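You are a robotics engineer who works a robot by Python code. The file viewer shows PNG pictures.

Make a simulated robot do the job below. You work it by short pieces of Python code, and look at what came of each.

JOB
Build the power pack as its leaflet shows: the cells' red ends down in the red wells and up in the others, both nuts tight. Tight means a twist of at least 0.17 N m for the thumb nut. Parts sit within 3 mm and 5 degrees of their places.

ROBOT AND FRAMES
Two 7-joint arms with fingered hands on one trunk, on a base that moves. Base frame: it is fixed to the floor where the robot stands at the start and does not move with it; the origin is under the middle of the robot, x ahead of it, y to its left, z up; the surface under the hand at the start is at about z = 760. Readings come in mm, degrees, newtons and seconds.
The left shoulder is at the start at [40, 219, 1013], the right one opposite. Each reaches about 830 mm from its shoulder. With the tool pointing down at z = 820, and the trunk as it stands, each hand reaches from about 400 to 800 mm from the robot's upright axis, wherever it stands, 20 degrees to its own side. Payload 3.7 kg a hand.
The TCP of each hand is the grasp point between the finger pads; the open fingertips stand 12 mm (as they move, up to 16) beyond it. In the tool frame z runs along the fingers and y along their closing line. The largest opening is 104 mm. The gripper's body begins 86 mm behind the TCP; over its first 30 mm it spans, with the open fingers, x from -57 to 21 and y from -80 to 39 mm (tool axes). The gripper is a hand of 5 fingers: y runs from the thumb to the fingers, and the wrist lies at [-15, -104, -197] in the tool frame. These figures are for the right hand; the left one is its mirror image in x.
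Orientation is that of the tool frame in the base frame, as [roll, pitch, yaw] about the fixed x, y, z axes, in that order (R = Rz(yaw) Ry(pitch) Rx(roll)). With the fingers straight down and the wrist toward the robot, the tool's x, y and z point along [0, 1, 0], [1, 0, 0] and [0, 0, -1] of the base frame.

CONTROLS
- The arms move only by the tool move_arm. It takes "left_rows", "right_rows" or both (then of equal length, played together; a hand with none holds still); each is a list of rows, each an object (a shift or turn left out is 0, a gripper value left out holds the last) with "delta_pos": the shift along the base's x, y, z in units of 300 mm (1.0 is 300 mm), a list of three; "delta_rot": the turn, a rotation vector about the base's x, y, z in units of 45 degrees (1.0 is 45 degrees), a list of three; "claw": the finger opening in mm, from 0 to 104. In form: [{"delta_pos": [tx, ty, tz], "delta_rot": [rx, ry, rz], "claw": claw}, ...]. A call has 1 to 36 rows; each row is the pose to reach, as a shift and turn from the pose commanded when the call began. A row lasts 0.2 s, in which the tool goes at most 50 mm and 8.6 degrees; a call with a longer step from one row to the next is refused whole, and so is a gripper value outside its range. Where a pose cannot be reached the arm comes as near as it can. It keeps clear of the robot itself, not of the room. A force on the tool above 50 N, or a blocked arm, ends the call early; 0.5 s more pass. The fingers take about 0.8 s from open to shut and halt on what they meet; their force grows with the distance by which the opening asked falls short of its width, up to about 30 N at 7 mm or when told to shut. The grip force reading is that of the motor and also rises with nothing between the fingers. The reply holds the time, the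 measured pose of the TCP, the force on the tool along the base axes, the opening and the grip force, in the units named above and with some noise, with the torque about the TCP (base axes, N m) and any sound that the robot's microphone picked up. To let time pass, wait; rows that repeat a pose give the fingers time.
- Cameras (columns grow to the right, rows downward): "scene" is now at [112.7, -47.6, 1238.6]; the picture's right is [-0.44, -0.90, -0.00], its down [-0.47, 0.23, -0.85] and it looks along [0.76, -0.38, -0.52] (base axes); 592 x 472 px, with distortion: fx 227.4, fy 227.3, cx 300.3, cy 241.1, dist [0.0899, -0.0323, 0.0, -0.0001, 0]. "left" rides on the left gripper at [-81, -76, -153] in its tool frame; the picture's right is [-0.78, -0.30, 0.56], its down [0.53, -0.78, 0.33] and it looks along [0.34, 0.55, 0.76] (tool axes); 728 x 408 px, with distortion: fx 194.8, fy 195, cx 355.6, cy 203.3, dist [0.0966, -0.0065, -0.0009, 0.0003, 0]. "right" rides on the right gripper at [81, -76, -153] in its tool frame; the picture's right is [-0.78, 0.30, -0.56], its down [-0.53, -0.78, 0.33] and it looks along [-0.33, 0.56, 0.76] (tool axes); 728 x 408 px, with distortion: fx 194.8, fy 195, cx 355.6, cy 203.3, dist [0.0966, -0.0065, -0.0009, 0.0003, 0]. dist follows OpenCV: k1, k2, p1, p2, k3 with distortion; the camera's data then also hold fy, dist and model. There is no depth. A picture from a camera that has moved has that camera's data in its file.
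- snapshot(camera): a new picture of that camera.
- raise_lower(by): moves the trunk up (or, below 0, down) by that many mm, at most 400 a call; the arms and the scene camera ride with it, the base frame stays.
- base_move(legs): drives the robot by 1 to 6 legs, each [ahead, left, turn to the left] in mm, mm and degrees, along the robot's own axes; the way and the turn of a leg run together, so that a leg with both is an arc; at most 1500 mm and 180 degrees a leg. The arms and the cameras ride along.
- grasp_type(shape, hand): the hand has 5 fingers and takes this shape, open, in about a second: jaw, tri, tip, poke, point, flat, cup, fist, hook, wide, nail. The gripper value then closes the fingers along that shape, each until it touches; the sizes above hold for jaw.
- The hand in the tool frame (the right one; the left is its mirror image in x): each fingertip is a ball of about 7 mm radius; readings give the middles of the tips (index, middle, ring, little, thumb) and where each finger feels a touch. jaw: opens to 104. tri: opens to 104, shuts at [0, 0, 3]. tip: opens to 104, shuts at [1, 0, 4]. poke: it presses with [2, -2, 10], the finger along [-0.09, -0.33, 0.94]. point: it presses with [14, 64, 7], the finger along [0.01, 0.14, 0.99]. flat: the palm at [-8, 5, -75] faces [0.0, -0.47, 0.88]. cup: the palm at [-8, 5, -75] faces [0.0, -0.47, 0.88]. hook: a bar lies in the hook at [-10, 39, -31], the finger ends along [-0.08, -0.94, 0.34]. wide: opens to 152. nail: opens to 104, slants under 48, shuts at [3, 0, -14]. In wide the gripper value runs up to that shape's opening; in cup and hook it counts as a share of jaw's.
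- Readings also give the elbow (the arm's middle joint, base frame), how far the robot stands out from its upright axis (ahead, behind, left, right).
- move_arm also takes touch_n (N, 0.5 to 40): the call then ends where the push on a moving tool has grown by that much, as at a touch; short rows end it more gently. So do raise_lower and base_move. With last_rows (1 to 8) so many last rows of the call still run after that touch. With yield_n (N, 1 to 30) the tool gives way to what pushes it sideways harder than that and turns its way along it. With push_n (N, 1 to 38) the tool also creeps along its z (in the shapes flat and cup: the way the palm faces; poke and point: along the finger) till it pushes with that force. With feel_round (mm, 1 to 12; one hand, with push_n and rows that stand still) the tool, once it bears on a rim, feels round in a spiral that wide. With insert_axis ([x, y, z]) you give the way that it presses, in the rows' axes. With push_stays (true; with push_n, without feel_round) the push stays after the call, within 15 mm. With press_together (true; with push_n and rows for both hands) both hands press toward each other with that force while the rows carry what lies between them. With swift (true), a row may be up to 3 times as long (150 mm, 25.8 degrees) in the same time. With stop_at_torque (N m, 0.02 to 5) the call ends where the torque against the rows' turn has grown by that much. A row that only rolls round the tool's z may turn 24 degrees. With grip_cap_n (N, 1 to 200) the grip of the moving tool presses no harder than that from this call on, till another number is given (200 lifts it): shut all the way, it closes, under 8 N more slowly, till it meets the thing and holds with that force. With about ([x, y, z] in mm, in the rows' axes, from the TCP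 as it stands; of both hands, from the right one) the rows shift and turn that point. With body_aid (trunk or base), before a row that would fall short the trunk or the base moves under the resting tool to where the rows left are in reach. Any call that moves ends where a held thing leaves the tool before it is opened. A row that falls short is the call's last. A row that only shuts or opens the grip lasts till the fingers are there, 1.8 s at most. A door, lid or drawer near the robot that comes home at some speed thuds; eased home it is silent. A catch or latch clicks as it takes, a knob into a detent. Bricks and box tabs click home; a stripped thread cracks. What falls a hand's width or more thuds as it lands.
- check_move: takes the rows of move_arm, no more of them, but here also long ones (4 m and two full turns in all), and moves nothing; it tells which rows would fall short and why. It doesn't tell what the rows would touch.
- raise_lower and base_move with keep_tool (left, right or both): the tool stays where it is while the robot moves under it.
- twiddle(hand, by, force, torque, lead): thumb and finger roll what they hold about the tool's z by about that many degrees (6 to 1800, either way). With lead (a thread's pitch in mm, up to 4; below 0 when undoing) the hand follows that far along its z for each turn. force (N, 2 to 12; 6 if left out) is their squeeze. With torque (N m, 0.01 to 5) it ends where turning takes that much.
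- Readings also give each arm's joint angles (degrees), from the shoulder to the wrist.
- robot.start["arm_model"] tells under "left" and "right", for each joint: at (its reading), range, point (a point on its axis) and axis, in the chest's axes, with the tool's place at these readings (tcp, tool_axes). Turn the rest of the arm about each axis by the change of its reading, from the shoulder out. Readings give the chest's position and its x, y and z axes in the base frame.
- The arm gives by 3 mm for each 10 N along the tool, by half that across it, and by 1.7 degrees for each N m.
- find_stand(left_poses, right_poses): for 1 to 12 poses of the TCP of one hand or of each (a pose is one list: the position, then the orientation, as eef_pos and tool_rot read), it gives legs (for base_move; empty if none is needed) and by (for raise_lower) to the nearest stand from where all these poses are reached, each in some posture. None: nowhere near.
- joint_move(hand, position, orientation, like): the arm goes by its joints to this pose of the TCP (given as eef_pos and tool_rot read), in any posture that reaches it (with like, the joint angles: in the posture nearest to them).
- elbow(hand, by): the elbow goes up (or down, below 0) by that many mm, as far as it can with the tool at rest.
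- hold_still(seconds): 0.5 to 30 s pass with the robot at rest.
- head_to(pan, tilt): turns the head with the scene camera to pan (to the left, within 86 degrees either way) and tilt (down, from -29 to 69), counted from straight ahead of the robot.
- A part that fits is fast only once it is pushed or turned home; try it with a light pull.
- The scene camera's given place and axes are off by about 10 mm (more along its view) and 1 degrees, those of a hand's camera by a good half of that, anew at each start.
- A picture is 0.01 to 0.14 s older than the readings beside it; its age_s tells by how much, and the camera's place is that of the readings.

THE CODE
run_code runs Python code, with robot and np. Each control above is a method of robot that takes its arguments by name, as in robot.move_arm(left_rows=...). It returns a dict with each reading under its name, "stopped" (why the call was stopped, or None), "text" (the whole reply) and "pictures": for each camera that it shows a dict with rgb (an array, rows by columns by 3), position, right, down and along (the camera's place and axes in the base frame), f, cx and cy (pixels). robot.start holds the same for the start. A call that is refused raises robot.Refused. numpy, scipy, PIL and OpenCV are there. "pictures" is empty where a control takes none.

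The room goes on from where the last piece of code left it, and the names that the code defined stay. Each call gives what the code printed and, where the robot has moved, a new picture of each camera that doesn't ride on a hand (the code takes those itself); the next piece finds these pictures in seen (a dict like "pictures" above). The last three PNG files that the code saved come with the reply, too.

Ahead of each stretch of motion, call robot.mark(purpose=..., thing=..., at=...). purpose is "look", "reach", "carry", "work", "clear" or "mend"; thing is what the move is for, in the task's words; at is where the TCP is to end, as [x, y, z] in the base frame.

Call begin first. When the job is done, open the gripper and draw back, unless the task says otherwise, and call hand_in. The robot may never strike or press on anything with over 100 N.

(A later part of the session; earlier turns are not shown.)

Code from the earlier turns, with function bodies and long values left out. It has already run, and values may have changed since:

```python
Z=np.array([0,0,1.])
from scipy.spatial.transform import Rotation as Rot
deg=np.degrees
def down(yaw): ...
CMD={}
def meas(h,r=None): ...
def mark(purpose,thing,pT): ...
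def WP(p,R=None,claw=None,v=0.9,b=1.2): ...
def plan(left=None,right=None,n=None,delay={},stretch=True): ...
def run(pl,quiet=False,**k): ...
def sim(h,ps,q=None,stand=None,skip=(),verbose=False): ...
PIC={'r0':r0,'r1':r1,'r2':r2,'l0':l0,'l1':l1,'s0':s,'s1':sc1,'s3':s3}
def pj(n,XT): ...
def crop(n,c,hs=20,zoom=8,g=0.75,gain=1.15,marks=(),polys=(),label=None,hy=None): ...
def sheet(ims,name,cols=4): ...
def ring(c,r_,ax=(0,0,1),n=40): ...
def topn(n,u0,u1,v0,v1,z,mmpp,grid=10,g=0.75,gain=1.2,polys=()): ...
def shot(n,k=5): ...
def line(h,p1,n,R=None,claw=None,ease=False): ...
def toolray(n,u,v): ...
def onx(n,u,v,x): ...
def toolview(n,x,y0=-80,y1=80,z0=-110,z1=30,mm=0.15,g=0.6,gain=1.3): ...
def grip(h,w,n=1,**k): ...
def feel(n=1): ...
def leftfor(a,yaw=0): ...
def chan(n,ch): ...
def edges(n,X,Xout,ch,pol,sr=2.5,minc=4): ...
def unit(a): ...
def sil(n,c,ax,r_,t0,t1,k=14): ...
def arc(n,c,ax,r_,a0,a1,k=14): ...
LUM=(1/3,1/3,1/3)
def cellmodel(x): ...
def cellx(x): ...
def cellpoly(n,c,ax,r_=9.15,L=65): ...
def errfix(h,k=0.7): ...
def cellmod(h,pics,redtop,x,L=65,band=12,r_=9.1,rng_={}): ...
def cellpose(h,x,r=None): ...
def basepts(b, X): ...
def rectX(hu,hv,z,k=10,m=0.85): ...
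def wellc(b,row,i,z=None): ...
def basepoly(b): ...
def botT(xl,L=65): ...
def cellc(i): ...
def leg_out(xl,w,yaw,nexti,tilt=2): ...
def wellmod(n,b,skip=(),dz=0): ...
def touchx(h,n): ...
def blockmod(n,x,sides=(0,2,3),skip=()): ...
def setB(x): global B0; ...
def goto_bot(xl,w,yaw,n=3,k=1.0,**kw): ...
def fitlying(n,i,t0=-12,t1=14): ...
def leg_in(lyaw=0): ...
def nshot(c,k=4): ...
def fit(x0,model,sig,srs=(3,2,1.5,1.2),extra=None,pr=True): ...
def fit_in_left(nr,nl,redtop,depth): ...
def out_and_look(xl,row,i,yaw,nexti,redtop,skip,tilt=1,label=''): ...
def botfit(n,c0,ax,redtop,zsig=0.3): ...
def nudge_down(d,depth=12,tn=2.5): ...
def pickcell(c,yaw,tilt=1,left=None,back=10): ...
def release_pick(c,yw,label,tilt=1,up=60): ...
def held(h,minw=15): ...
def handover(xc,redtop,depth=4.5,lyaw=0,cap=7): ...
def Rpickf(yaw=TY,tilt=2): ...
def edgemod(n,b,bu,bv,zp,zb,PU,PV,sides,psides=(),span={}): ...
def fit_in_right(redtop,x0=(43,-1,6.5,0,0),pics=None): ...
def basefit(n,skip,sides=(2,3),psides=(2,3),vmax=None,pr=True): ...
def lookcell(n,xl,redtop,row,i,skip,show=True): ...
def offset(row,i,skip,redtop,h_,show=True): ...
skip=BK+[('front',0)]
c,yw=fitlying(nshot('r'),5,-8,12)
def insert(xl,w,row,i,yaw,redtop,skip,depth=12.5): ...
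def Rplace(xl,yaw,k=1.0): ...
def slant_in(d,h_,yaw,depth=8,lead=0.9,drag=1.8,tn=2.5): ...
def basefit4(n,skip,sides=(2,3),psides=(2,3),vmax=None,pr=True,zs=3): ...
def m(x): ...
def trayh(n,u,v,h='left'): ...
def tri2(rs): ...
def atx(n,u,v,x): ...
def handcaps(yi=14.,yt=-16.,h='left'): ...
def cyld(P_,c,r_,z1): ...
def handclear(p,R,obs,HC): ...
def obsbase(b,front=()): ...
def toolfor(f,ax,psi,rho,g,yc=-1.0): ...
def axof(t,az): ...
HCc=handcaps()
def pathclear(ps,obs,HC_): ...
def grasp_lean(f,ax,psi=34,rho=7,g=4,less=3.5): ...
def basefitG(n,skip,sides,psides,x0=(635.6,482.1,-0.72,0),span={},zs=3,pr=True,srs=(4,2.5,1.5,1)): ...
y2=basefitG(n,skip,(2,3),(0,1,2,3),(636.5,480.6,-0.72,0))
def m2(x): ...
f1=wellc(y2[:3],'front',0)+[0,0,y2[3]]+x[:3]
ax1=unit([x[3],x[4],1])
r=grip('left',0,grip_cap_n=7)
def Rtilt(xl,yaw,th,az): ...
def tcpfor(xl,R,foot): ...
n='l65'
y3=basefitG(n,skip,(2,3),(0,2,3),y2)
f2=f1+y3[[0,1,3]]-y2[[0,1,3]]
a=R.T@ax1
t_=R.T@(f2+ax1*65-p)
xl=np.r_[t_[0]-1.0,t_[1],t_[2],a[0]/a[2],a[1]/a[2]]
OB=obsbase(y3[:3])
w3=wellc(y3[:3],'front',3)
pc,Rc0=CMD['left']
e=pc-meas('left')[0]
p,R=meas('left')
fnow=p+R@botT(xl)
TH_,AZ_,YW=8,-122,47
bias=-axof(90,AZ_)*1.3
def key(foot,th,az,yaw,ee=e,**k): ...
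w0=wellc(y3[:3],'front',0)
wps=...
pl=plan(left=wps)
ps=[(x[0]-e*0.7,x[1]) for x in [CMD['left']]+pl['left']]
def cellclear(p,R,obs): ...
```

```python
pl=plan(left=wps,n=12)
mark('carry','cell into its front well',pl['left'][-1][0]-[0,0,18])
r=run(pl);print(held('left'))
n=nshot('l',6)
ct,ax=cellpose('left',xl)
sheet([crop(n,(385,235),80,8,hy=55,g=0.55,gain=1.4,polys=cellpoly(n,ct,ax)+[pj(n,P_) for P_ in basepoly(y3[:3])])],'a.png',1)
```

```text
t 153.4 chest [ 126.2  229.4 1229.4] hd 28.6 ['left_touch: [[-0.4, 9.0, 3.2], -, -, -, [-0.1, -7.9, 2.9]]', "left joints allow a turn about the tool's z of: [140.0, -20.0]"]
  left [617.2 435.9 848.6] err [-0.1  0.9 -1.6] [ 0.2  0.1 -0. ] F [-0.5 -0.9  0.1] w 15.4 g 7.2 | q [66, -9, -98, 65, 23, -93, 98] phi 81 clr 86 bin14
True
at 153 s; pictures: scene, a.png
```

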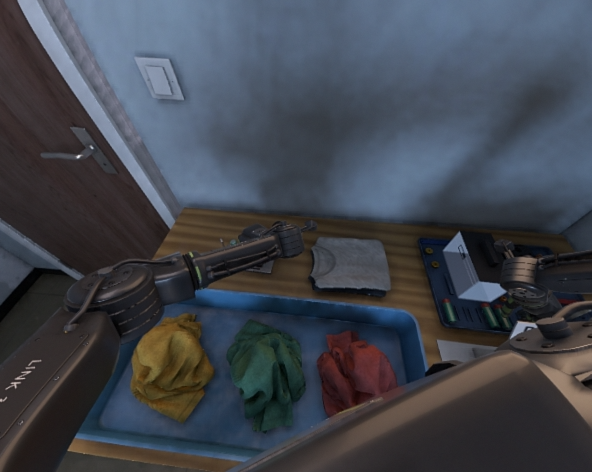

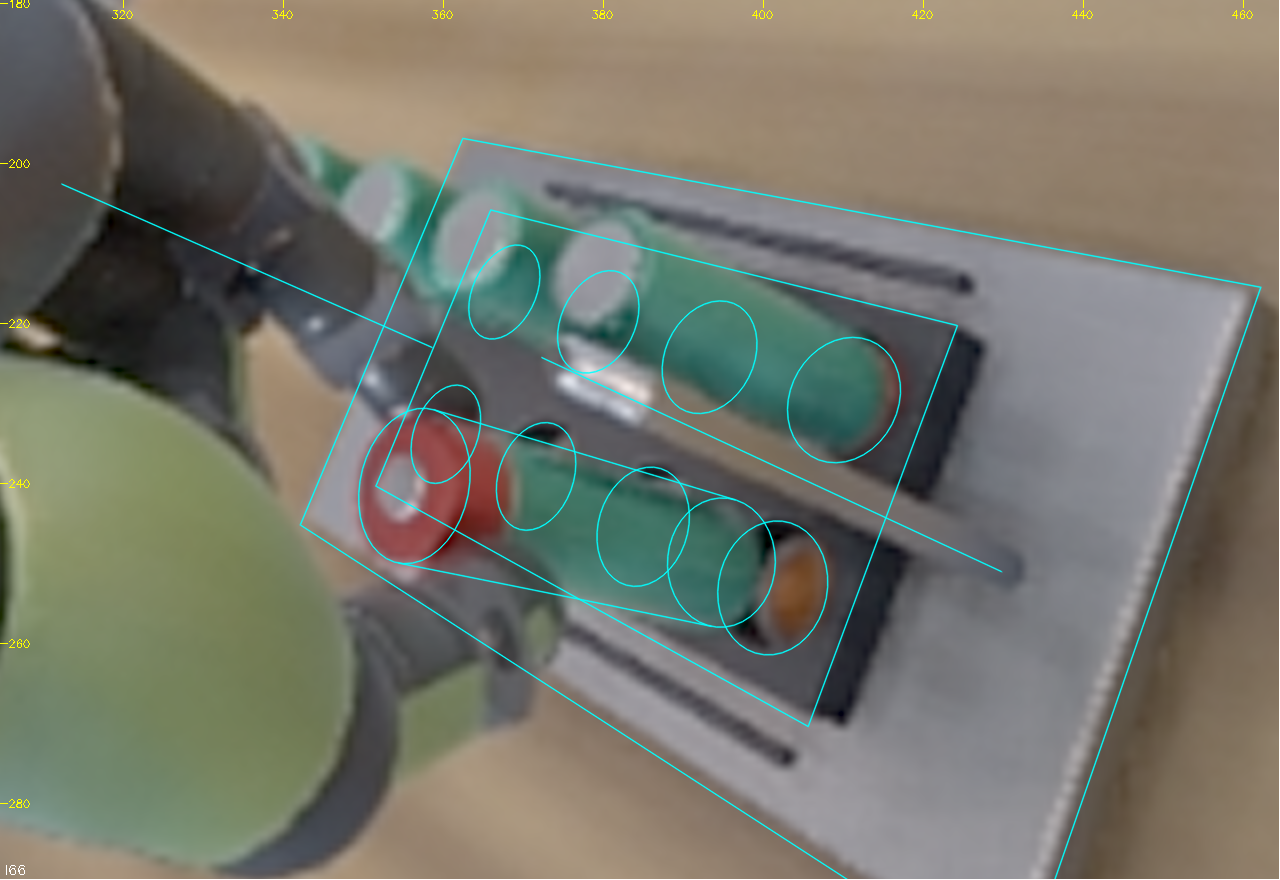

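```python
ALLW=[(r_,i) for r_ in('back','front') for i in range(4)]
SP3={3:[0,1,2,3,4,10,11,12,13],2:slice(0,5),0:slice(0,3),6:slice(0,9)}
def base43(n,x0,well=True,pr=True):
    def m(x):
        dz=x[3];b=x[:3];o=edgemod(n,b,30,56,771+dz,780.6+dz,46.3,88.4,(0,2),(0,2,3),SP3)
        E=rectX(30,56,771+dz,14,0.9)[3]
        for sl in (slice(0,5),slice(9,14)): o.append((n,basepts(b,E[0][sl]),basepts(b,E[1][sl]),LUM,-1,12))
        E=rectX(30,56,780.6+dz,14,0.9)[3]
        for sl in (slice(0,5),slice(9,14)): o.append((n,basepts(b,E[0][sl]),basepts(b,E[1][sl]),LUM,1,8))
        if well:
            c=wellc(b,'front',3)+[0,0,dz];o.append((n,*arc(n,c,Z,9.72,-50,50,8),LUM,1,15))
        return o
    return fit(x0,m,[3,3,.15,3],srs=(4,2.5,1.5,1),pr=pr)
n='l66'
y4=base43(n,[635,481.5,-0.78,0])
x=fit(xl,lambda x:cellmod('left',[n],True,x),[0.7,0.7,1.5,.1,.1],srs=(3,2,1.2))
ct,ax=cellpose('left',x);w=wellc(y4[:3],'front',3)+[0,0,y4[3]];print('foot-well',ct-ax*65-w,'axis',ax,axof(TH_,AZ_),bias)
sheet([crop(n,(400,245),60,11,hy=42,g=0.55,gain=1.4,polys=cellpoly(n,ct,ax)+[pj(n,P_+[0,0,y4[3]]) for P_ in basepoly(y4[:3])])],'a.png',1)
```

```text
fit [636.54, 482.11, -0.84, -2.16] sd [0.17, 0.55, 0.12, 0.71] n 48/73 med 0.1
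fit [0.52, -2.1, -7.11, -0.15, -0.06] sd [0.46, 0.49, 0.77, 0.01, 0.01] n 46/70 med 0.17
foot-well [-1.   0.9 12.4] axis [-0.1 -0.1  1. ] [-0.1 -0.1  1. ] [ 0.7  1.1 -0. ]
at 153 s; pictures: a.png
```

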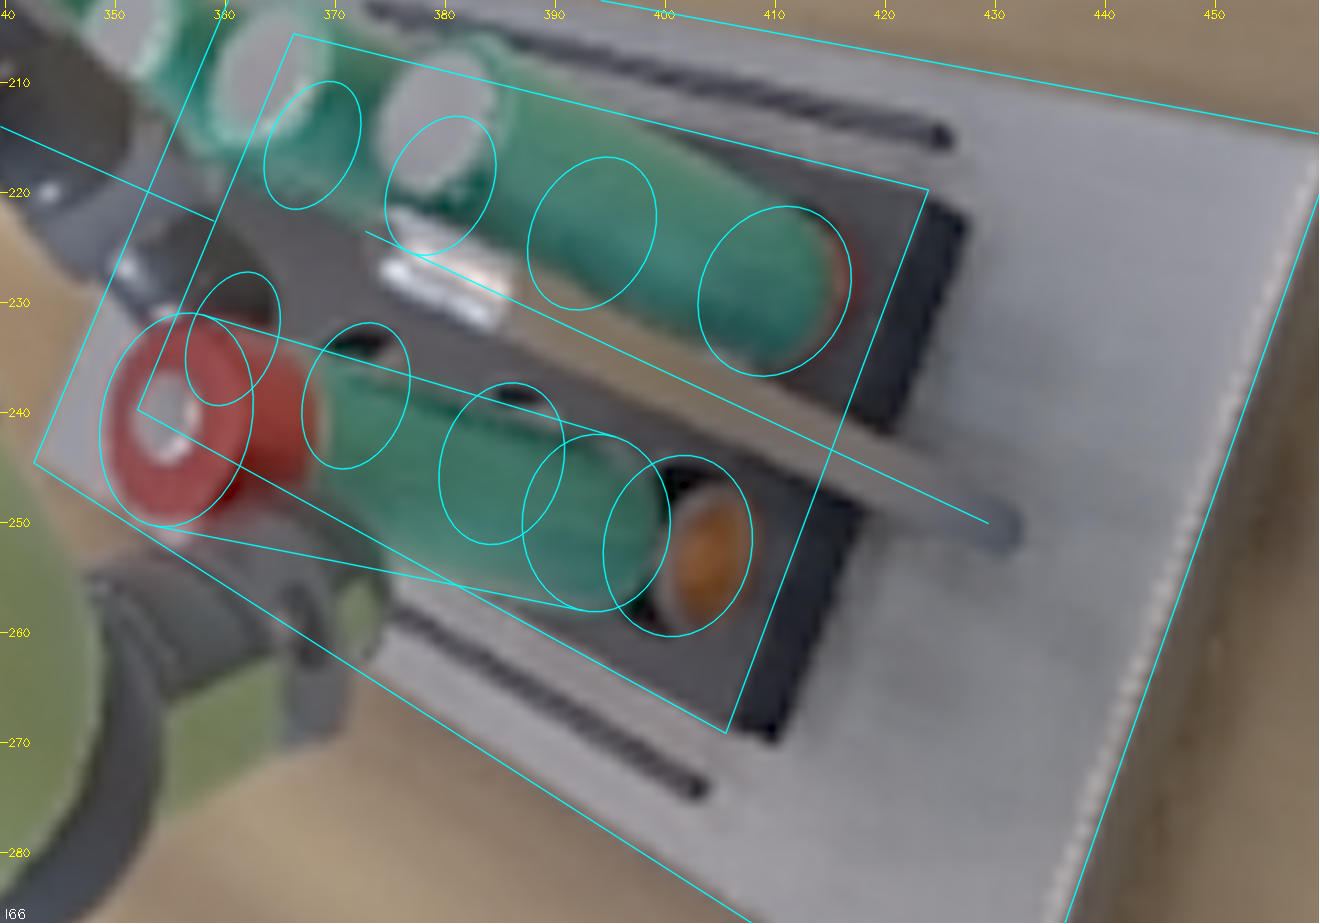

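```python
xl=x.copy();d=ct-ax*65-w
r=run(line('left',CMD['left'][0]-d+bias+[0,0,4],3,ease=True))
def footrel(n,yb,row,i,show=True):
    global xl
    x=fit(xl,lambda x:cellmod('left',[n],True,x),[0.5,0.5,0.3,.1,.1],srs=(2,1.2))
    ct,ax=cellpose('left',x);w=wellc(yb[:3],row,i)+[0,0,yb[3]];f=ct-ax*65
    cb=botfit(n,f,ax,True,0.05)
    print('foot-well',f-w,'by edge',cb[:3]-w,'axis',ax*100)
    if show: sheet([crop(n,pj(n,w)[0],20,18,hy=16,g=0.55,gain=1.5,polys=[pj(n,ring(cb[:3],cb[3],ax)),pj(n,ring(w,9.73))]),crop(n,pj(n,w)[0],20,18,hy=16,g=0.55,gain=1.5)],'a.png',2)
    return cb[:3]-w,x
n=nshot('l',6);y4=base43(n,y4,well=False);d,x=footrel(n,y4,'front',3)
```

```text
t 154.2 chest [ 125.6  230.3 1228.8] hd 28.6 ['left_touch: [[-0.1, 8.4, 3.1], -, -, -, [0.5, -7.4, 3.5]]', "left joints allow a turn about the tool's z of: [140.0, -20.0]"]
  left [618.6 435.2 842.1] err [-0.4 -0.   0.3] [0.  0.2 0. ] F [-0.  -0.7 -1. ] w 15.4 g 7.2 | q [62, -9, -94, 63, 18, -93, 95] phi 75 clr 84 bin14
fit [635.84, 482.89, -0.85, -1.59] sd [0.17, 0.54, 0.12, 0.67] n 49/65 med 0.09
fit [0.78, -1.98, -7.14, -0.13, -0.05] sd [0.29, 0.31, 0.28, 0.02, 0.01] n 34/70 med 0.1
fit [620.92, 442.08, 784.54, 9.07] sd [0.22, 0.29, 0.05, 0.13] n 36/36 med 0.07
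foot-well [0.3 0.7 5.5] by edge [0.6 1.  5.5] axis [ -6.  -14.4  98.8]
at 154 s; pictures: scene, a.png
```

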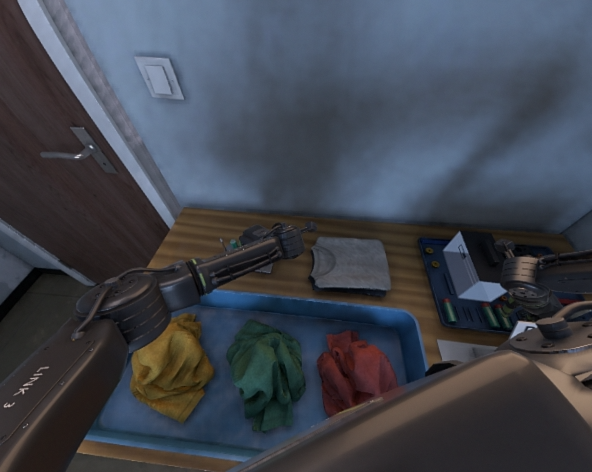

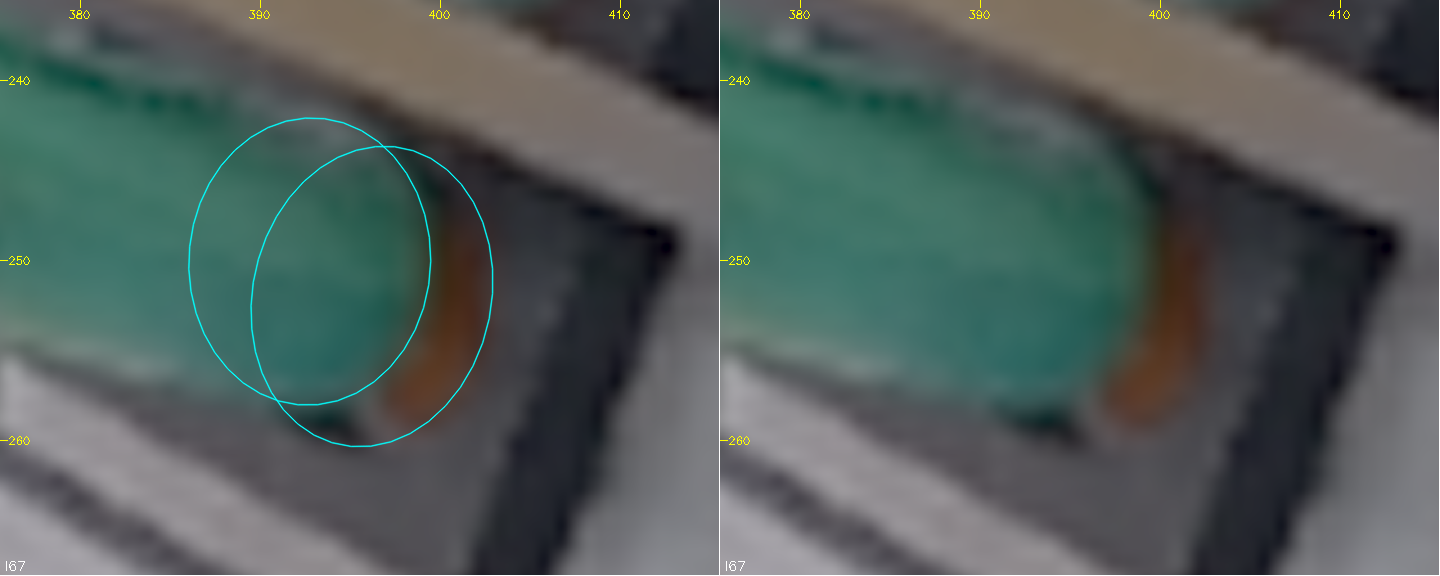

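```python
def tilt_in(d,x,yaw,az,b=1.3,end=(8.5,3.5),tn=3):
    pc,Rc0=CMD['left'];f0=pc+Rc0@botT(x);w=f0-d;a=meas('left')[1]@unit([-x[3],-x[4],-1]);th=deg(np.arccos(a[2]));hi=-axof(90,az)
    R1=Rtilt(x,yaw,end[1],az);dw=Rot.from_matrix(R1@Rc0.T).as_rotvec()
    ks=[(b,min(2.5,d[2]-0.5),0),(b,0,0),(b*.45,-2,0),(0.25,-4,0.3),(0.2,-6,0.65),(0.2,-end[0],1)]
    ps=[]
    for o,z,t in ks:
        R=Rot.from_rotvec(dw*t).as_matrix()@Rc0;ps.append((tcpfor(x,R,w+hi*o+[0,0,z]),R,None))
    return run({'left':ps},touch_n=tn)
def depthnow(n,yb,x0):
    x=fit(x0,lambda x:cellmod('left',[n],True,x)[:4],[0.5,0.7,0.7,.1,.1],srs=(3,2,1.2));ct,ax=cellpose('left',x)
    print('top z rel %.1f (seated 835.5)'%(ct[2]-yb[3]),'axis',ax*100);return x
r=tilt_in(d,x,YW,AZ_)
n=nshot('l',6);y4=base43(n,y4,well=False);x2=depthnow(n,y4,x)
sheet([crop(m_,(378,245),36,10,hy=26,g=0.6,gain=1.3) for m_ in ['l67',n]],'b.png',2)
```

```text
STOPPED: stopped in row 3 (left hand): the force on the tool changed by as much as was asked; the commanded pose now lies on the row's line, as far along as the tool got
t 155.4 chest [ 125.4  230.1 1228.8] hd 28.6 ['left_touch: [[-0.6, 10.7, 3.2], -, -, -, [0.5, -7.9, 2.8]]', "left joints allow a turn about the tool's z of: [140.0, -20.0]", "stopped in row 3 (left hand): the force on the tool changed by as much as was asked; the commanded pose now lies on the row's line, as far along as the tool got"]
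  left [620.8 436.8 839.2] err [0. 0. 0.] [0. 0. 0.] F [-0.3 -0.9  1.5] w 15.5 g 7.4 | q [62, -9, -94, 62, 17, -92, 95] phi 75 clr 82 bin14
fit [637.16, 481.33, -0.87, -2.49] sd [0.16, 0.48, 0.12, 0.6] n 50/65 med 0.06
fit [0.27, -2.99, -6.03, -0.19, -0.11] sd [0.34, 0.44, 0.57, 0.05, 0.04] n 25/56 med 0.1
top z rel 847.0 (seated 835.5) axis [-7.1 -6.7 99.5]
at 155 s; pictures: scene, b.png
```

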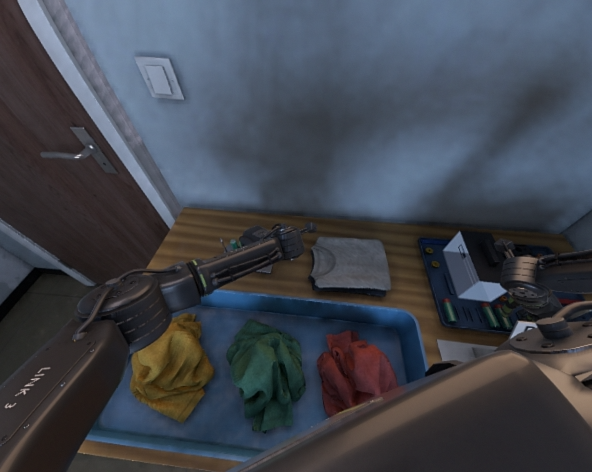

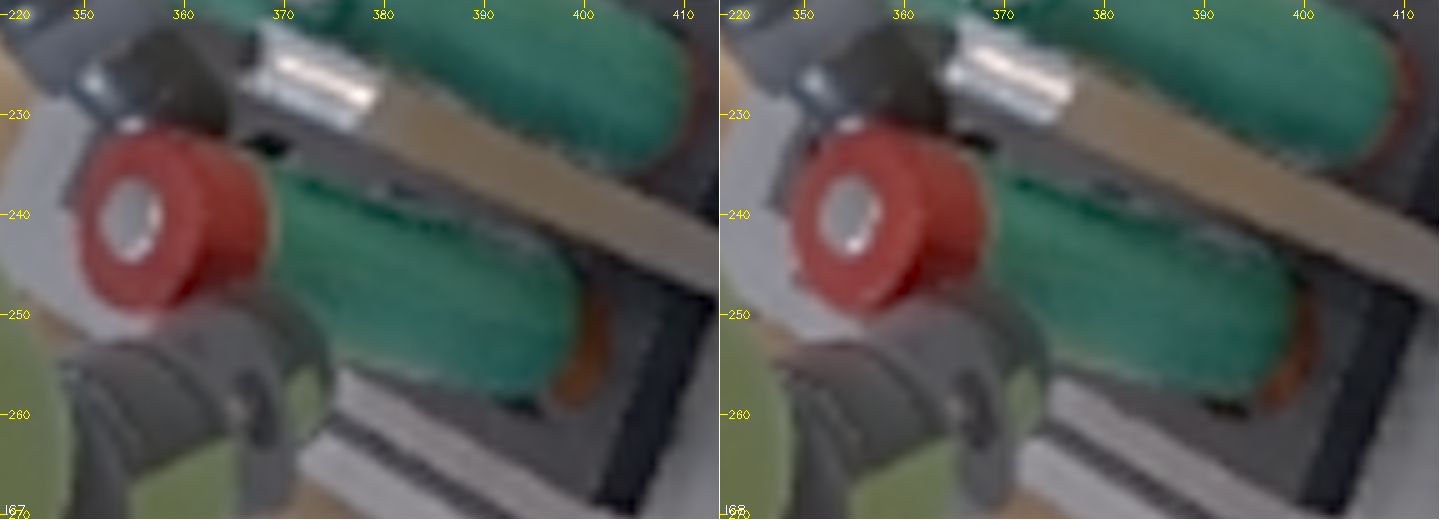

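```python
n='l68'
ct,ax=cellpose('left',x);w=wellc(y4[:3],'front',3)+[0,0,y4[3]];print('model foot',ct-ax*65-w,ax)
for h_ in (0,1,2,3):
    cb=botfit(n,w+[0,1.5,h_],ax,True,0.05);print(h_,cb[:3]-w)
print(PIC['l67']['read']['left_eef_pos'],PIC['l68']['read']['left_eef_pos'],PIC['l67']['read']['left_mean force'] if 'left_mean force' in PIC['l67']['read'] else '')
cb=botfit(n,w+[0,1.5,0],ax,True,0.05)
sheet([crop(n,pj(n,w)[0],20,18,hy=16,g=0.55,gain=1.5,polys=[pj(n,ring(cb[:3],cb[3],ax)),pj(n,ring(w,9.73))]),crop(n,pj(n,w)[0],20,18,hy=16,g=0.55,gain=1.5)],'a.png',2)
sheet([crop(n,(385,240),80,8,hy=55,g=0.55,gain=1.4,polys=[pj(n,P_+[0,0,y4[3]]) for P_ in basepoly(y4[:3])])],'b.png',1)
```

```text
model foot [1.4 3.9 3.5] [-0.1 -0.1  1. ]
fit [622.45, 443.69, 778.12, 9.09] sd [0.24, 0.3, 0.05, 0.14] n 34/36 med 0.08
0 [0.8 4.2 0. ]
fit [622.46, 442.93, 779.12, 9.09] sd [0.24, 0.3, 0.05, 0.14] n 34/36 med 0.09
1 [0.8 3.4 1. ]
fit [622.56, 442.12, 780.12, 9.1] sd [0.24, 0.3, 0.05, 0.14] n 35/36 med 0.1
2 [0.9 2.6 2. ]
fit [622.6, 441.31, 781.12, 9.09] sd [0.24, 0.3, 0.05, 0.14] n 35/36 med 0.12
3 [0.9 1.8 3. ]
[744.1, 135.6, 842.1] [746.8, 136.1, 839.2] 
fit [622.45, 443.69, 778.12, 9.09] sd [0.24, 0.3, 0.05, 0.14] n 34/36 med 0.08
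at 155 s; pictures: a.png, b.png
```

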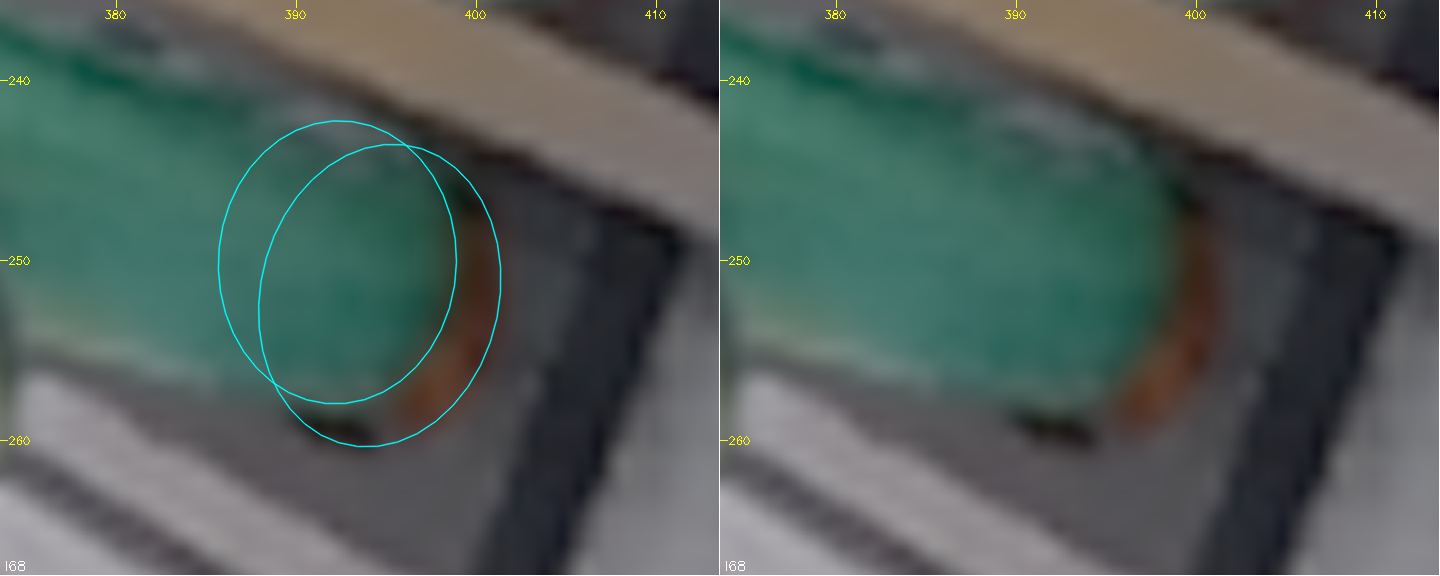

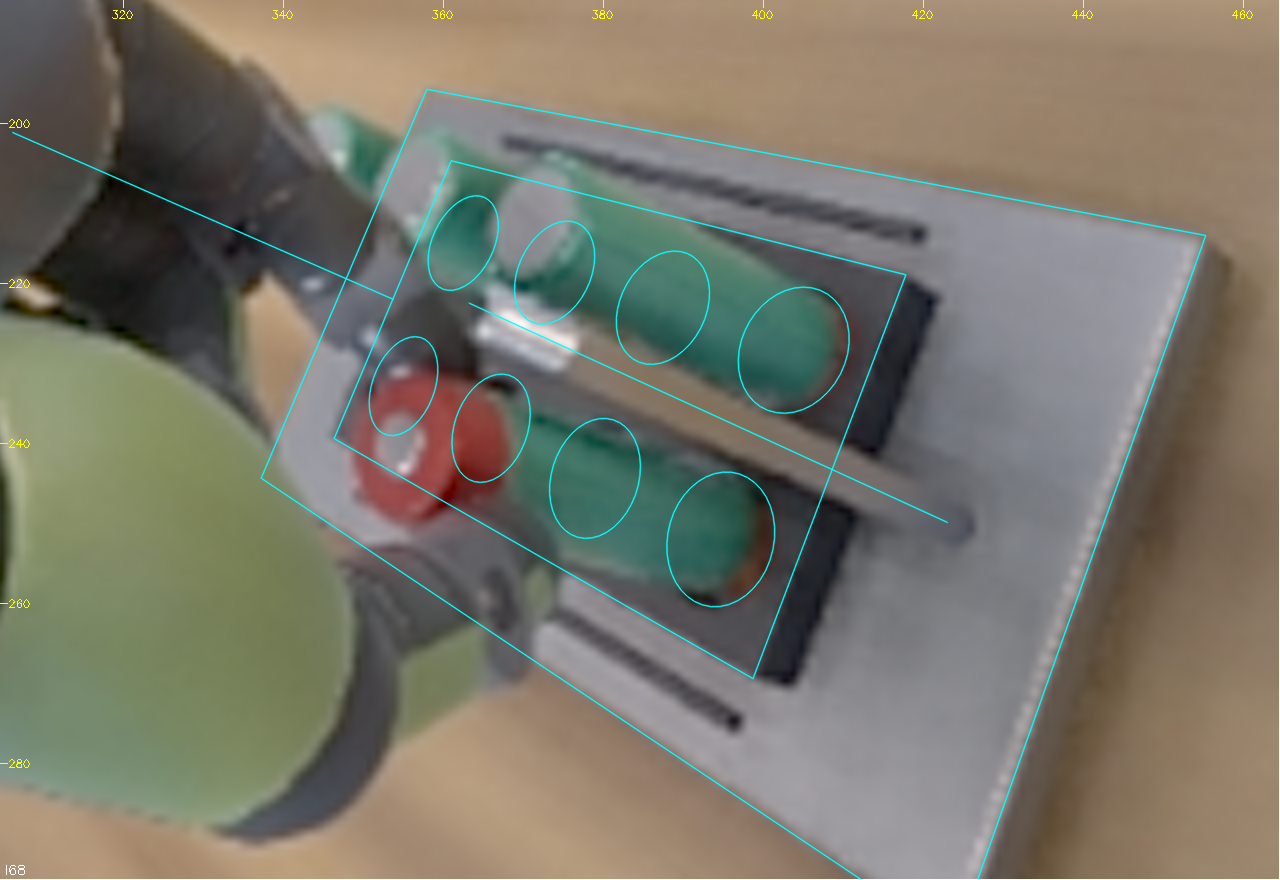

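```python
def draw_in(d,x,yaw,az,end=(8.5,3.5),tn=3,over=0.2):
    pc,Rc0=CMD['left'];f0=pc+Rc0@botT(x);d=np.array([d[0],d[1],0.]);w=f0-d;hi=-axof(90,az)
    R1=Rtilt(x,yaw,end[1],az);dw=Rot.from_matrix(R1@Rc0.T).as_rotvec()
    ks=[(d*0.5,0.4,0),(-hi*over,-0.3,0),(-hi*over,-2,0),(hi*0.1,-4,0.3),(hi*0.2,-6,0.65),(hi*0.2,-end[0],1)]
    ps=[]
    for o,z,t in ks:
        R=Rot.from_rotvec(dw*t).as_matrix()@Rc0;ps.append((tcpfor(x,R,w+o+[0,0,z]),R,None))
    return run({'left':ps},touch_n=tn)
r=draw_in([0.8,4.2],x,YW,AZ_)
n=nshot('l',6);y4=base43(n,y4,well=False);x2=depthnow(n,y4,x)
sheet([crop(m_,(378,245),36,10,hy=26,g=0.6,gain=1.3) for m_ in ['l68',n]],'b.png',2)
```

```text
STOPPED: stopped in row 5 (left hand): the force on the tool changed by as much as was asked; the commanded pose now lies on the row's line, as far along as the tool got
t 156.9 chest [ 125.4  230.1 1228.8] hd 28.6 ['left_touch: [[0.5, 9.3, 3.1], -, -, -, [0.0, -7.8, 4.1]]', "left joints allow a turn about the tool's z of: [140.0, -20.0]", "stopped in row 5 (left hand): the force on the tool changed by as much as was asked; the commanded pose now lies on the row's line, as far along as the tool got"]
  left [619.7 432.6 837.2] err [0. 0. 0.] [0. 0. 0.] F [-0.3 -1.   0.6] w 16.1 g 6.8 | q [62, -9, -94, 62, 17, -92, 95] phi 74 clr 81 bin14
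fit [637.87, 482.59, -0.89, -3.35] sd [0.16, 0.51, 0.12, 0.61] n 47/65 med 0.11
fit [0.01, -2.21, -6.16, -0.22, -0.03] sd [0.37, 0.51, 0.57, 0.06, 0.07] n 23/56 med 0.09
top z rel 846.1 (seated 835.5) axis [-14.   -8.9  98.6]
at 157 s; pictures: scene, b.png
```

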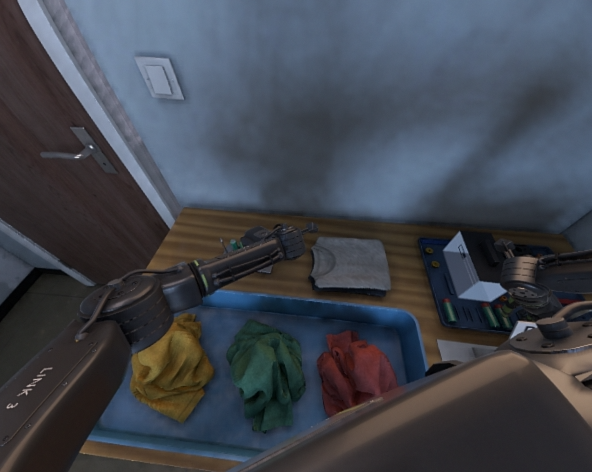

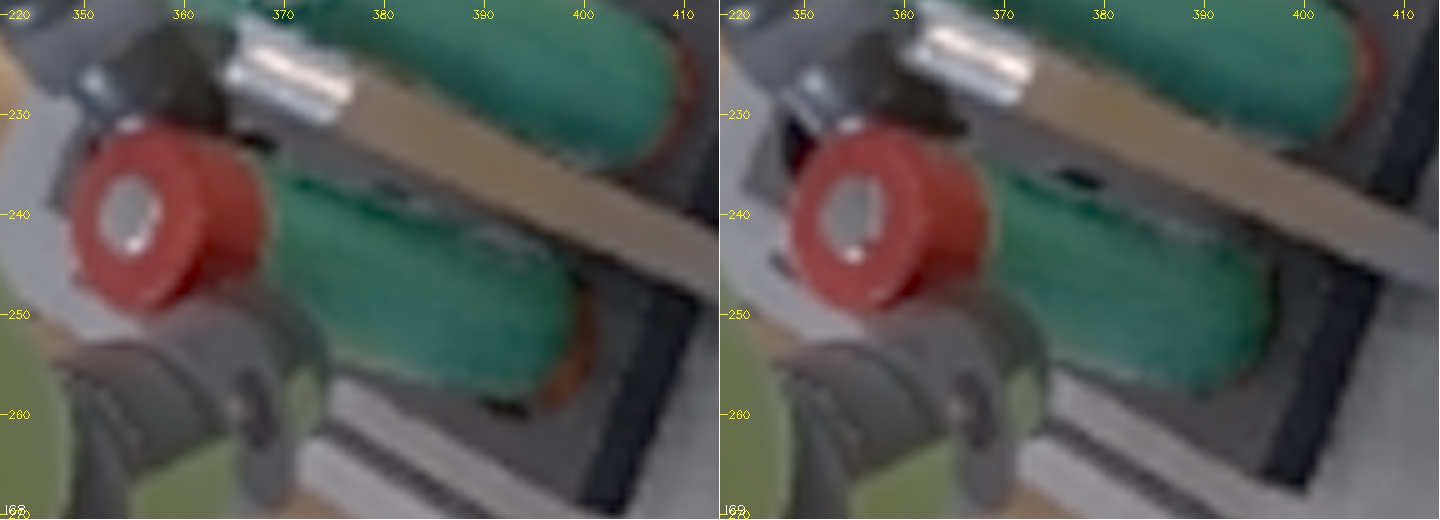

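```python
n=nshot('l',10)
def base43z(n,x0,dz=0):
    def m(x):
        b=x[:3];o=edgemod(n,b,30,56,771+dz,780.6+dz,46.3,88.4,(0,2),(),SP3)
        for z,pol,mc in ((771,-1,12),(780.6,1,8)):
            E=rectX(30,56,z+dz,14,0.9)[3]
            for sl in (slice(0,5),slice(9,14)): o.append((n,basepts(b,E[0][sl]),basepts(b,E[1][sl]),LUM,pol,mc))
        return o
    return np.r_[fit(x0[:3],m,[3,3,.15],srs=(4,2.5,1.5,1)),dz]
for m_ in ('l66','l67','l68',n):
    yy=base43z(m_,y4)
y5=yy
w=wellc(y5[:3],'front',3);p,R=meas('left');top_=p+R@x[:3]
for h_ in (0,-1,-2):
    a=unit(top_-w);cb=botfit(n,w+[0,1,h_],a,True,0.05);print(h_,cb[:3]-w,'len',np.linalg.norm(top_-cb[:3]),'axis',unit(top_-cb[:3])*100)
cb=botfit(n,w+[0,1,-1],a,True,0.05)
sheet([crop(n,pj(n,w)[0],20,18,hy=16,g=0.5,gain=1.8,polys=[pj(n,ring(cb[:3],cb[3],a)),pj(n,ring(w,9.73))]),crop(n,pj(n,w)[0],20,18,hy=16,g=0.5,gain=1.8)],'a.png',2)
```

```text
fit [636.66, 480.62, -0.89] sd [0.3, 0.24, 0.15] n 27/28 med 0.12
fit [635.93, 481.71, -0.89] sd [0.26, 0.24, 0.15] n 27/28 med 0.1
fit [637.3, 479.48, -0.89] sd [0.28, 0.24, 0.15] n 25/28 med 0.04
fit [638.03, 480.05, -0.88] sd [0.31, 0.25, 0.15] n 24/28 med 0.11
fit [621.84, 440.49, 780.61, 9.07] sd [0.28, 0.41, 0.05, 0.14] n 31/36 med 0.08
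0 [-0.7  2.2  0. ] len 64.25934367784129 axis [ -6.4 -16.5  98.4]
fit [621.79, 441.31, 779.61, 9.06] sd [0.28, 0.41, 0.05, 0.14] n 31/36 med 0.1
-1 [-0.7  3.1 -1. ] len 65.37896856205907 axis [ -6.2 -17.5  98.3]
fit [621.77, 442.08, 778.61, 9.06] sd [0.28, 0.42, 0.05, 0.14] n 31/36 med 0.09
-2 [-0.8  3.8 -2. ] len 66.49656253261966 axis [ -6.  -18.3  98.1]
fit [621.79, 441.31, 779.61, 9.06] sd [0.28, 0.41, 0.05, 0.14] n 31/36 med 0.1
at 157 s; pictures: a.png
```

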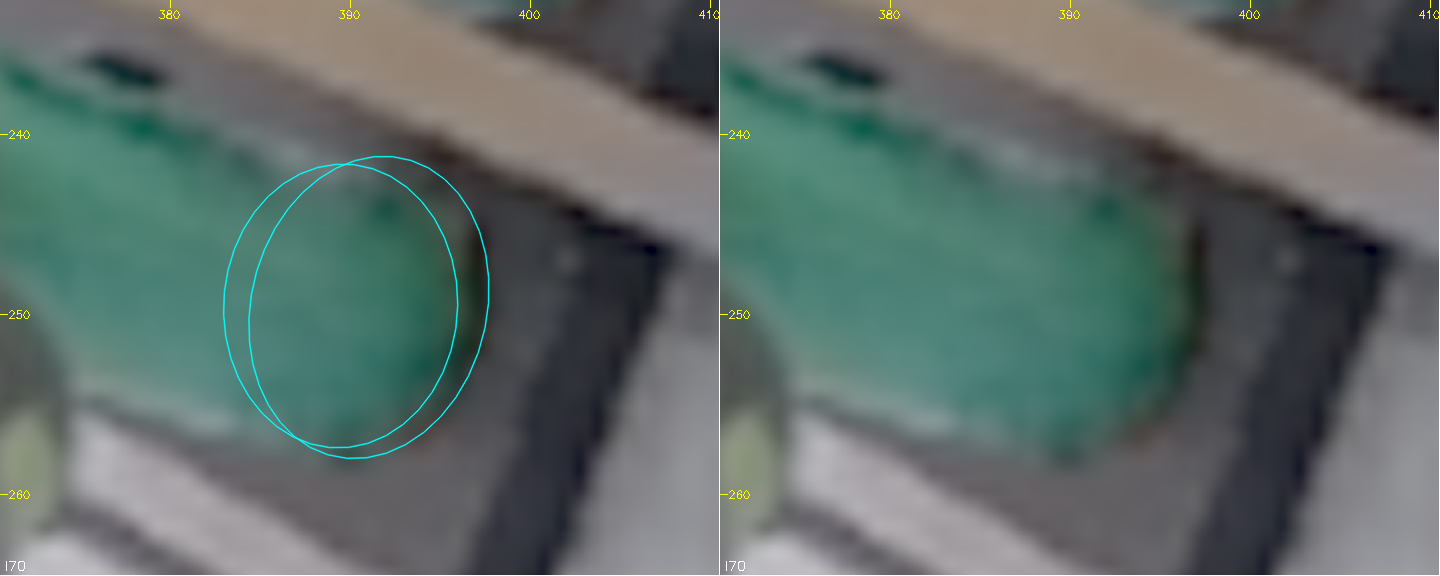

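```python
p0,R=CMD['left']
r=run({'left':[(p0+[0,0,1.2],R,None),(p0+[0.9,-3.2,1.2],R,None)]})
def look3(hs=(0.5,)):
    n=nshot('l',8);y5=base43z(n,y4);w=wellc(y5[:3],'front',3);p,R=meas('left');top_=p+R@x[:3]
    for h_ in hs:
        a=unit(top_-w);cb=botfit(n,w+[0,0.5,h_],a,True,0.05);print(h_,cb[:3]-w,'len',np.linalg.norm(top_-cb[:3]),'axis',unit(top_-cb[:3])*100,'base',y5)
    sheet([crop(n,pj(n,w)[0],20,18,hy=16,g=0.5,gain=1.8,polys=[pj(n,ring(cb[:3],cb[3],a)),pj(n,ring(w,9.73))]),crop(n,pj(n,w)[0],20,18,hy=16,g=0.5,gain=1.8)],'a.png',2)
    return n,top_-w,cb[:3]-w
n,tp,d=look3((1.5,0.5))
```

```text
t 157.7 chest [ 125.6  230.2 1228.8] hd 28.6 ['left_touch: [[-0.4, 9.9, 2.8], -, -, -, [0.6, -7.9, 3.2]]', "left joints allow a turn about the tool's z of: [130.0, -20.0]"]
  left [619.3 427.9 838.4] err [-1.3 -1.5 -0. ] [-0.8  0.6  0.2] F [0.6 0.3 0.7] w 15.5 g 7.1 | q [62, -10, -93, 62, 18, -92, 95] phi 74 clr 84 bin14
fit [635.85, 480.05, -0.9] sd [0.32, 0.25, 0.15] n 26/28 med 0.13
fit [619.19, 437.8, 782.11, 9.06] sd [0.25, 0.4, 0.05, 0.14] n 32/36 med 0.09
1.5 [-1.2 -0.5  1.5] len 64.2584917613457 axis [ -2.7 -19.5  98.1] base [635.9 480.1  -0.9   0. ]
fit [619.15, 438.58, 781.11, 9.06] sd [0.25, 0.41, 0.05, 0.14] n 32/36 med 0.07
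0.5 [-1.2  0.3  0.5] len 65.39125261999718 axis [ -2.6 -20.3  97.9] base [635.9 480.1  -0.9   0. ]
at 158 s; pictures: scene, a.png
```

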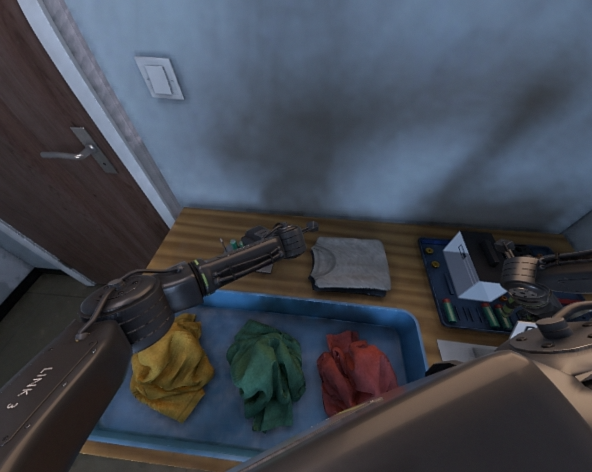

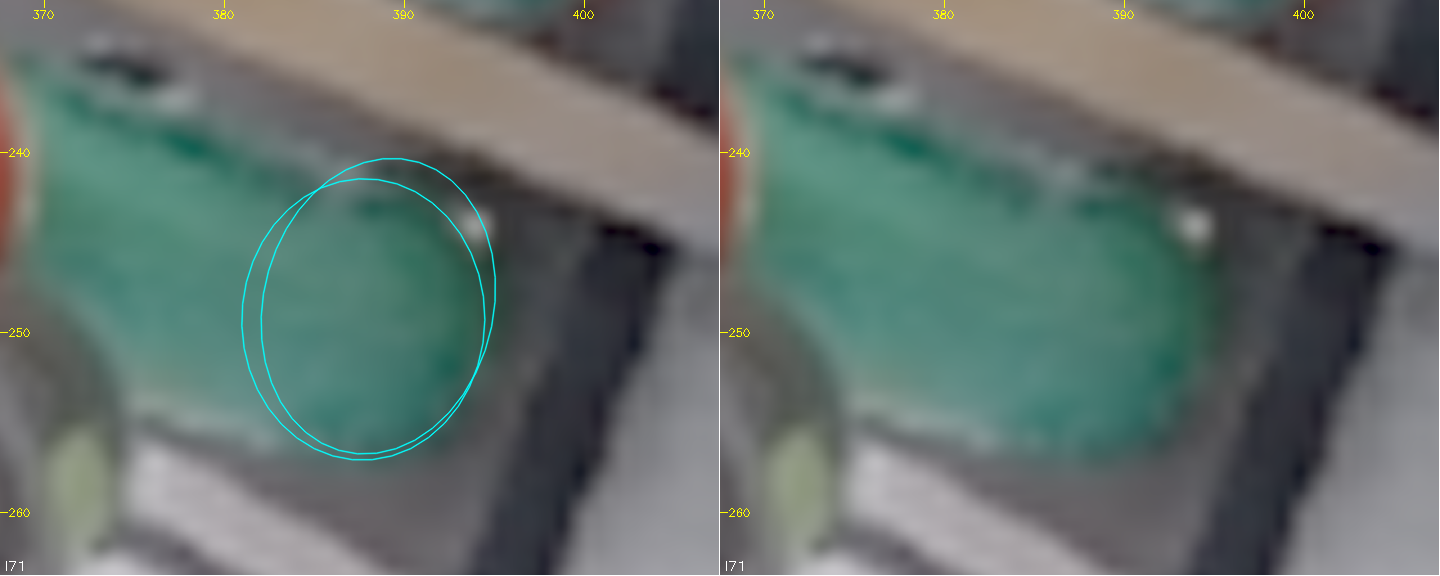

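```python
p,R=meas('left');a=R.T@unit(tp-d);xn=np.r_[x[:3],a[0]/a[2],a[1]/a[2]];print(xn,tp)
pc,Rc0=CMD['left'];f0=pc+Rc0@botT(xn);R1=Rtilt(xn,YW,3.5,AZ_);dw=Rot.from_matrix(R1@Rc0.T).as_rotvec();print(deg(dw))
ps=[]
for o,t in (((1.4,0,0),0),((1.4,0,-1.5),0),((1.4,0,-3),0.15),((1.3,0,-5),0.4),((1.2,0,-7),0.7),((1.2,0,-9),1)):
    R_=Rot.from_rotvec(dw*t).as_matrix()@Rc0;ps.append((tcpfor(xn,R_,f0+o),R_,None))
print([np.round(p_[0]-pc,1).tolist() for p_ in ps])
r=run({'left':ps},touch_n=3)
n,tp,d=look3((0,));print(tp+[0,0,780.6])
sheet([crop(m_,(378,245),36,10,hy=26,g=0.6,gain=1.3) for m_ in ['l71',n]],'b.png',2)
```

```text
[ 0.8 -2.  -7.1 -0.1 -0. ] [ -2.9 -13.   64.5]
[-9.5  0.3 -0.8]
[[1.4, 0.0, 0.0], [1.4, 0.0, -1.5], [1.4, 1.4, -2.7], [1.4, 3.8, -4.4], [1.4, 6.7, -6.1], [1.4, 9.6, -7.9]]
t 159.2 chest [ 125.9  230.7 1228.6] hd 28.6 ['left_touch: [[-1.1, 8.7, 3.8], -, -, -, [-1.0, -8.7, 3.5]]', "left joints allow a turn about the tool's z of: [130.0, -30.0]"]
  left [620.  438.5 830.5] err [-2.1 -0.5  0. ] [-0.7  0.6  0.2] F [ 0.3  0.7 -0.3] w 14.0 g 7.2 | q [61, -4, -88, 66, 22, -86, 93] phi 71 clr 85 bin14
fit [636.81, 479.88, -0.89] sd [0.34, 0.23, 0.15] n 22/28 med 0.07
fit [620.51, 437.4, 780.61, 9.11] sd [0.29, 0.32, 0.05, 0.14] n 26/36 med 0.07
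0 [-0.8 -0.7 -0. ] len 57.009485883596156 axis [-4.2 -0.7 99.9] base [636.8 479.9  -0.9   0. ]
[ -3.2  -1.1 837.6]
at 159 s; pictures: scene, a.png, b.png
```

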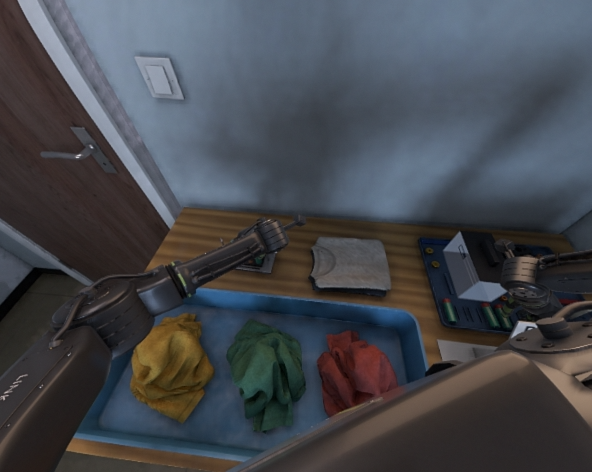

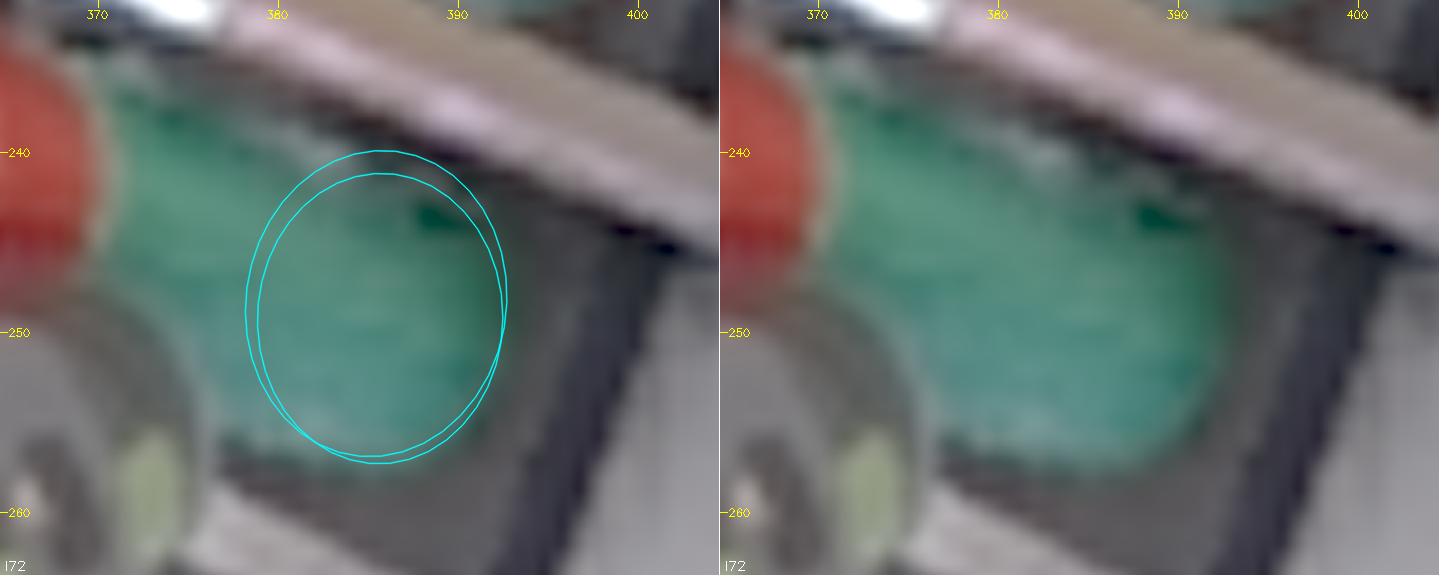

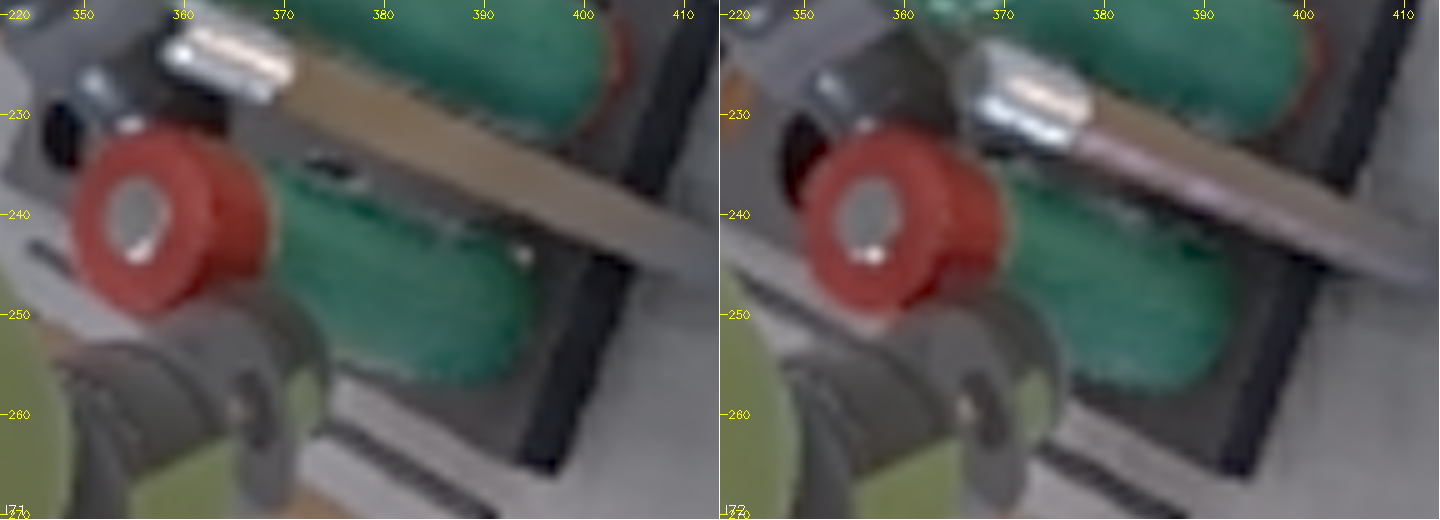

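```python
print(c,yw)
c,yw=fitlying(nshot('r'),5,-8,12);print(c,yw,meas('right')[0],CMD['right'][0])
ok=release_pick(c,yw,'sixth cell',1);print(ok)
n=nshot('l');nr=nshot('r')
sheet([crop(n,(400,240),70,6,hy=50,g=0.6,gain=1.3),crop(nr,(350,240),70,6,hy=50,g=0.6,gain=1.3)],'b.png',2)
```

```text
[ 547.  -267.8  772.5] 1.6891179440943749
fit [-268.12, 1.65] sd [0.29, 1.33] n 18/28 med 0.04
[ 547.  -268.1  772.5] 1.6503553677934095 [ 536.8 -266.7  814. ] [ 537.  -269.1  814.5]
t 161.8 chest [ 125.7  231.5 1228.9] hd 28.6 ['right_touch: [-, [-9.0, 12.3, 7.6], -, -, [3.4, -17.2, 8.6]]', "left joints allow a turn about the tool's z of: [140.0, -40.0]", "right joints allow a turn about the tool's z of: [70.0, -80.0]"]
  left [620.5 439.  889.9] err [-1.5 -0.  -0.6] [-0.9  0.4  0.3] F [-0.1 -0.3  0.7] w 21.3 g 0.1 | q [66, -2, -85, 73, 26, -93, 92] phi 71 clr 124 bin14
  right [ 537.8 -267.7  777.5] err [0.6 1.4 1.4] [-0.1  0.3 -0.2] F [-0.7 -1.2  7.2] w 20.5 g 0.0 | q [19, 94, -83, 100, 45, -60, 156] phi 147 clr 14 handle16
t 162.5 chest [ 125.9  231.6 1228.8] hd 28.6 ['left_mean force: [0.21, -0.42, -0.19]', 'right_mean force: [-0.24, -1.45, 7.32]', 'right_touch: [[8.2, 11.9, 7.5], [-8.2, 13.5, 8.3], -, -, [2.3, -14.1, 8.4]]', "right joints allow a turn about the tool's z of: [70.0, -80.0]"]
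  right [ 538.1 -267.8  777.1] err [1.  1.4 1. ] [-0.1  0.3 -0.2] F [ 1.1 -0.8  6.7] w 20.3 g 4.5 | q [18, 94, -83, 100, 45, -60, 156] phi 147 clr 14 handle16
[773.3 774.  773.7]
True
at 163 s; pictures: scene, b.png
```

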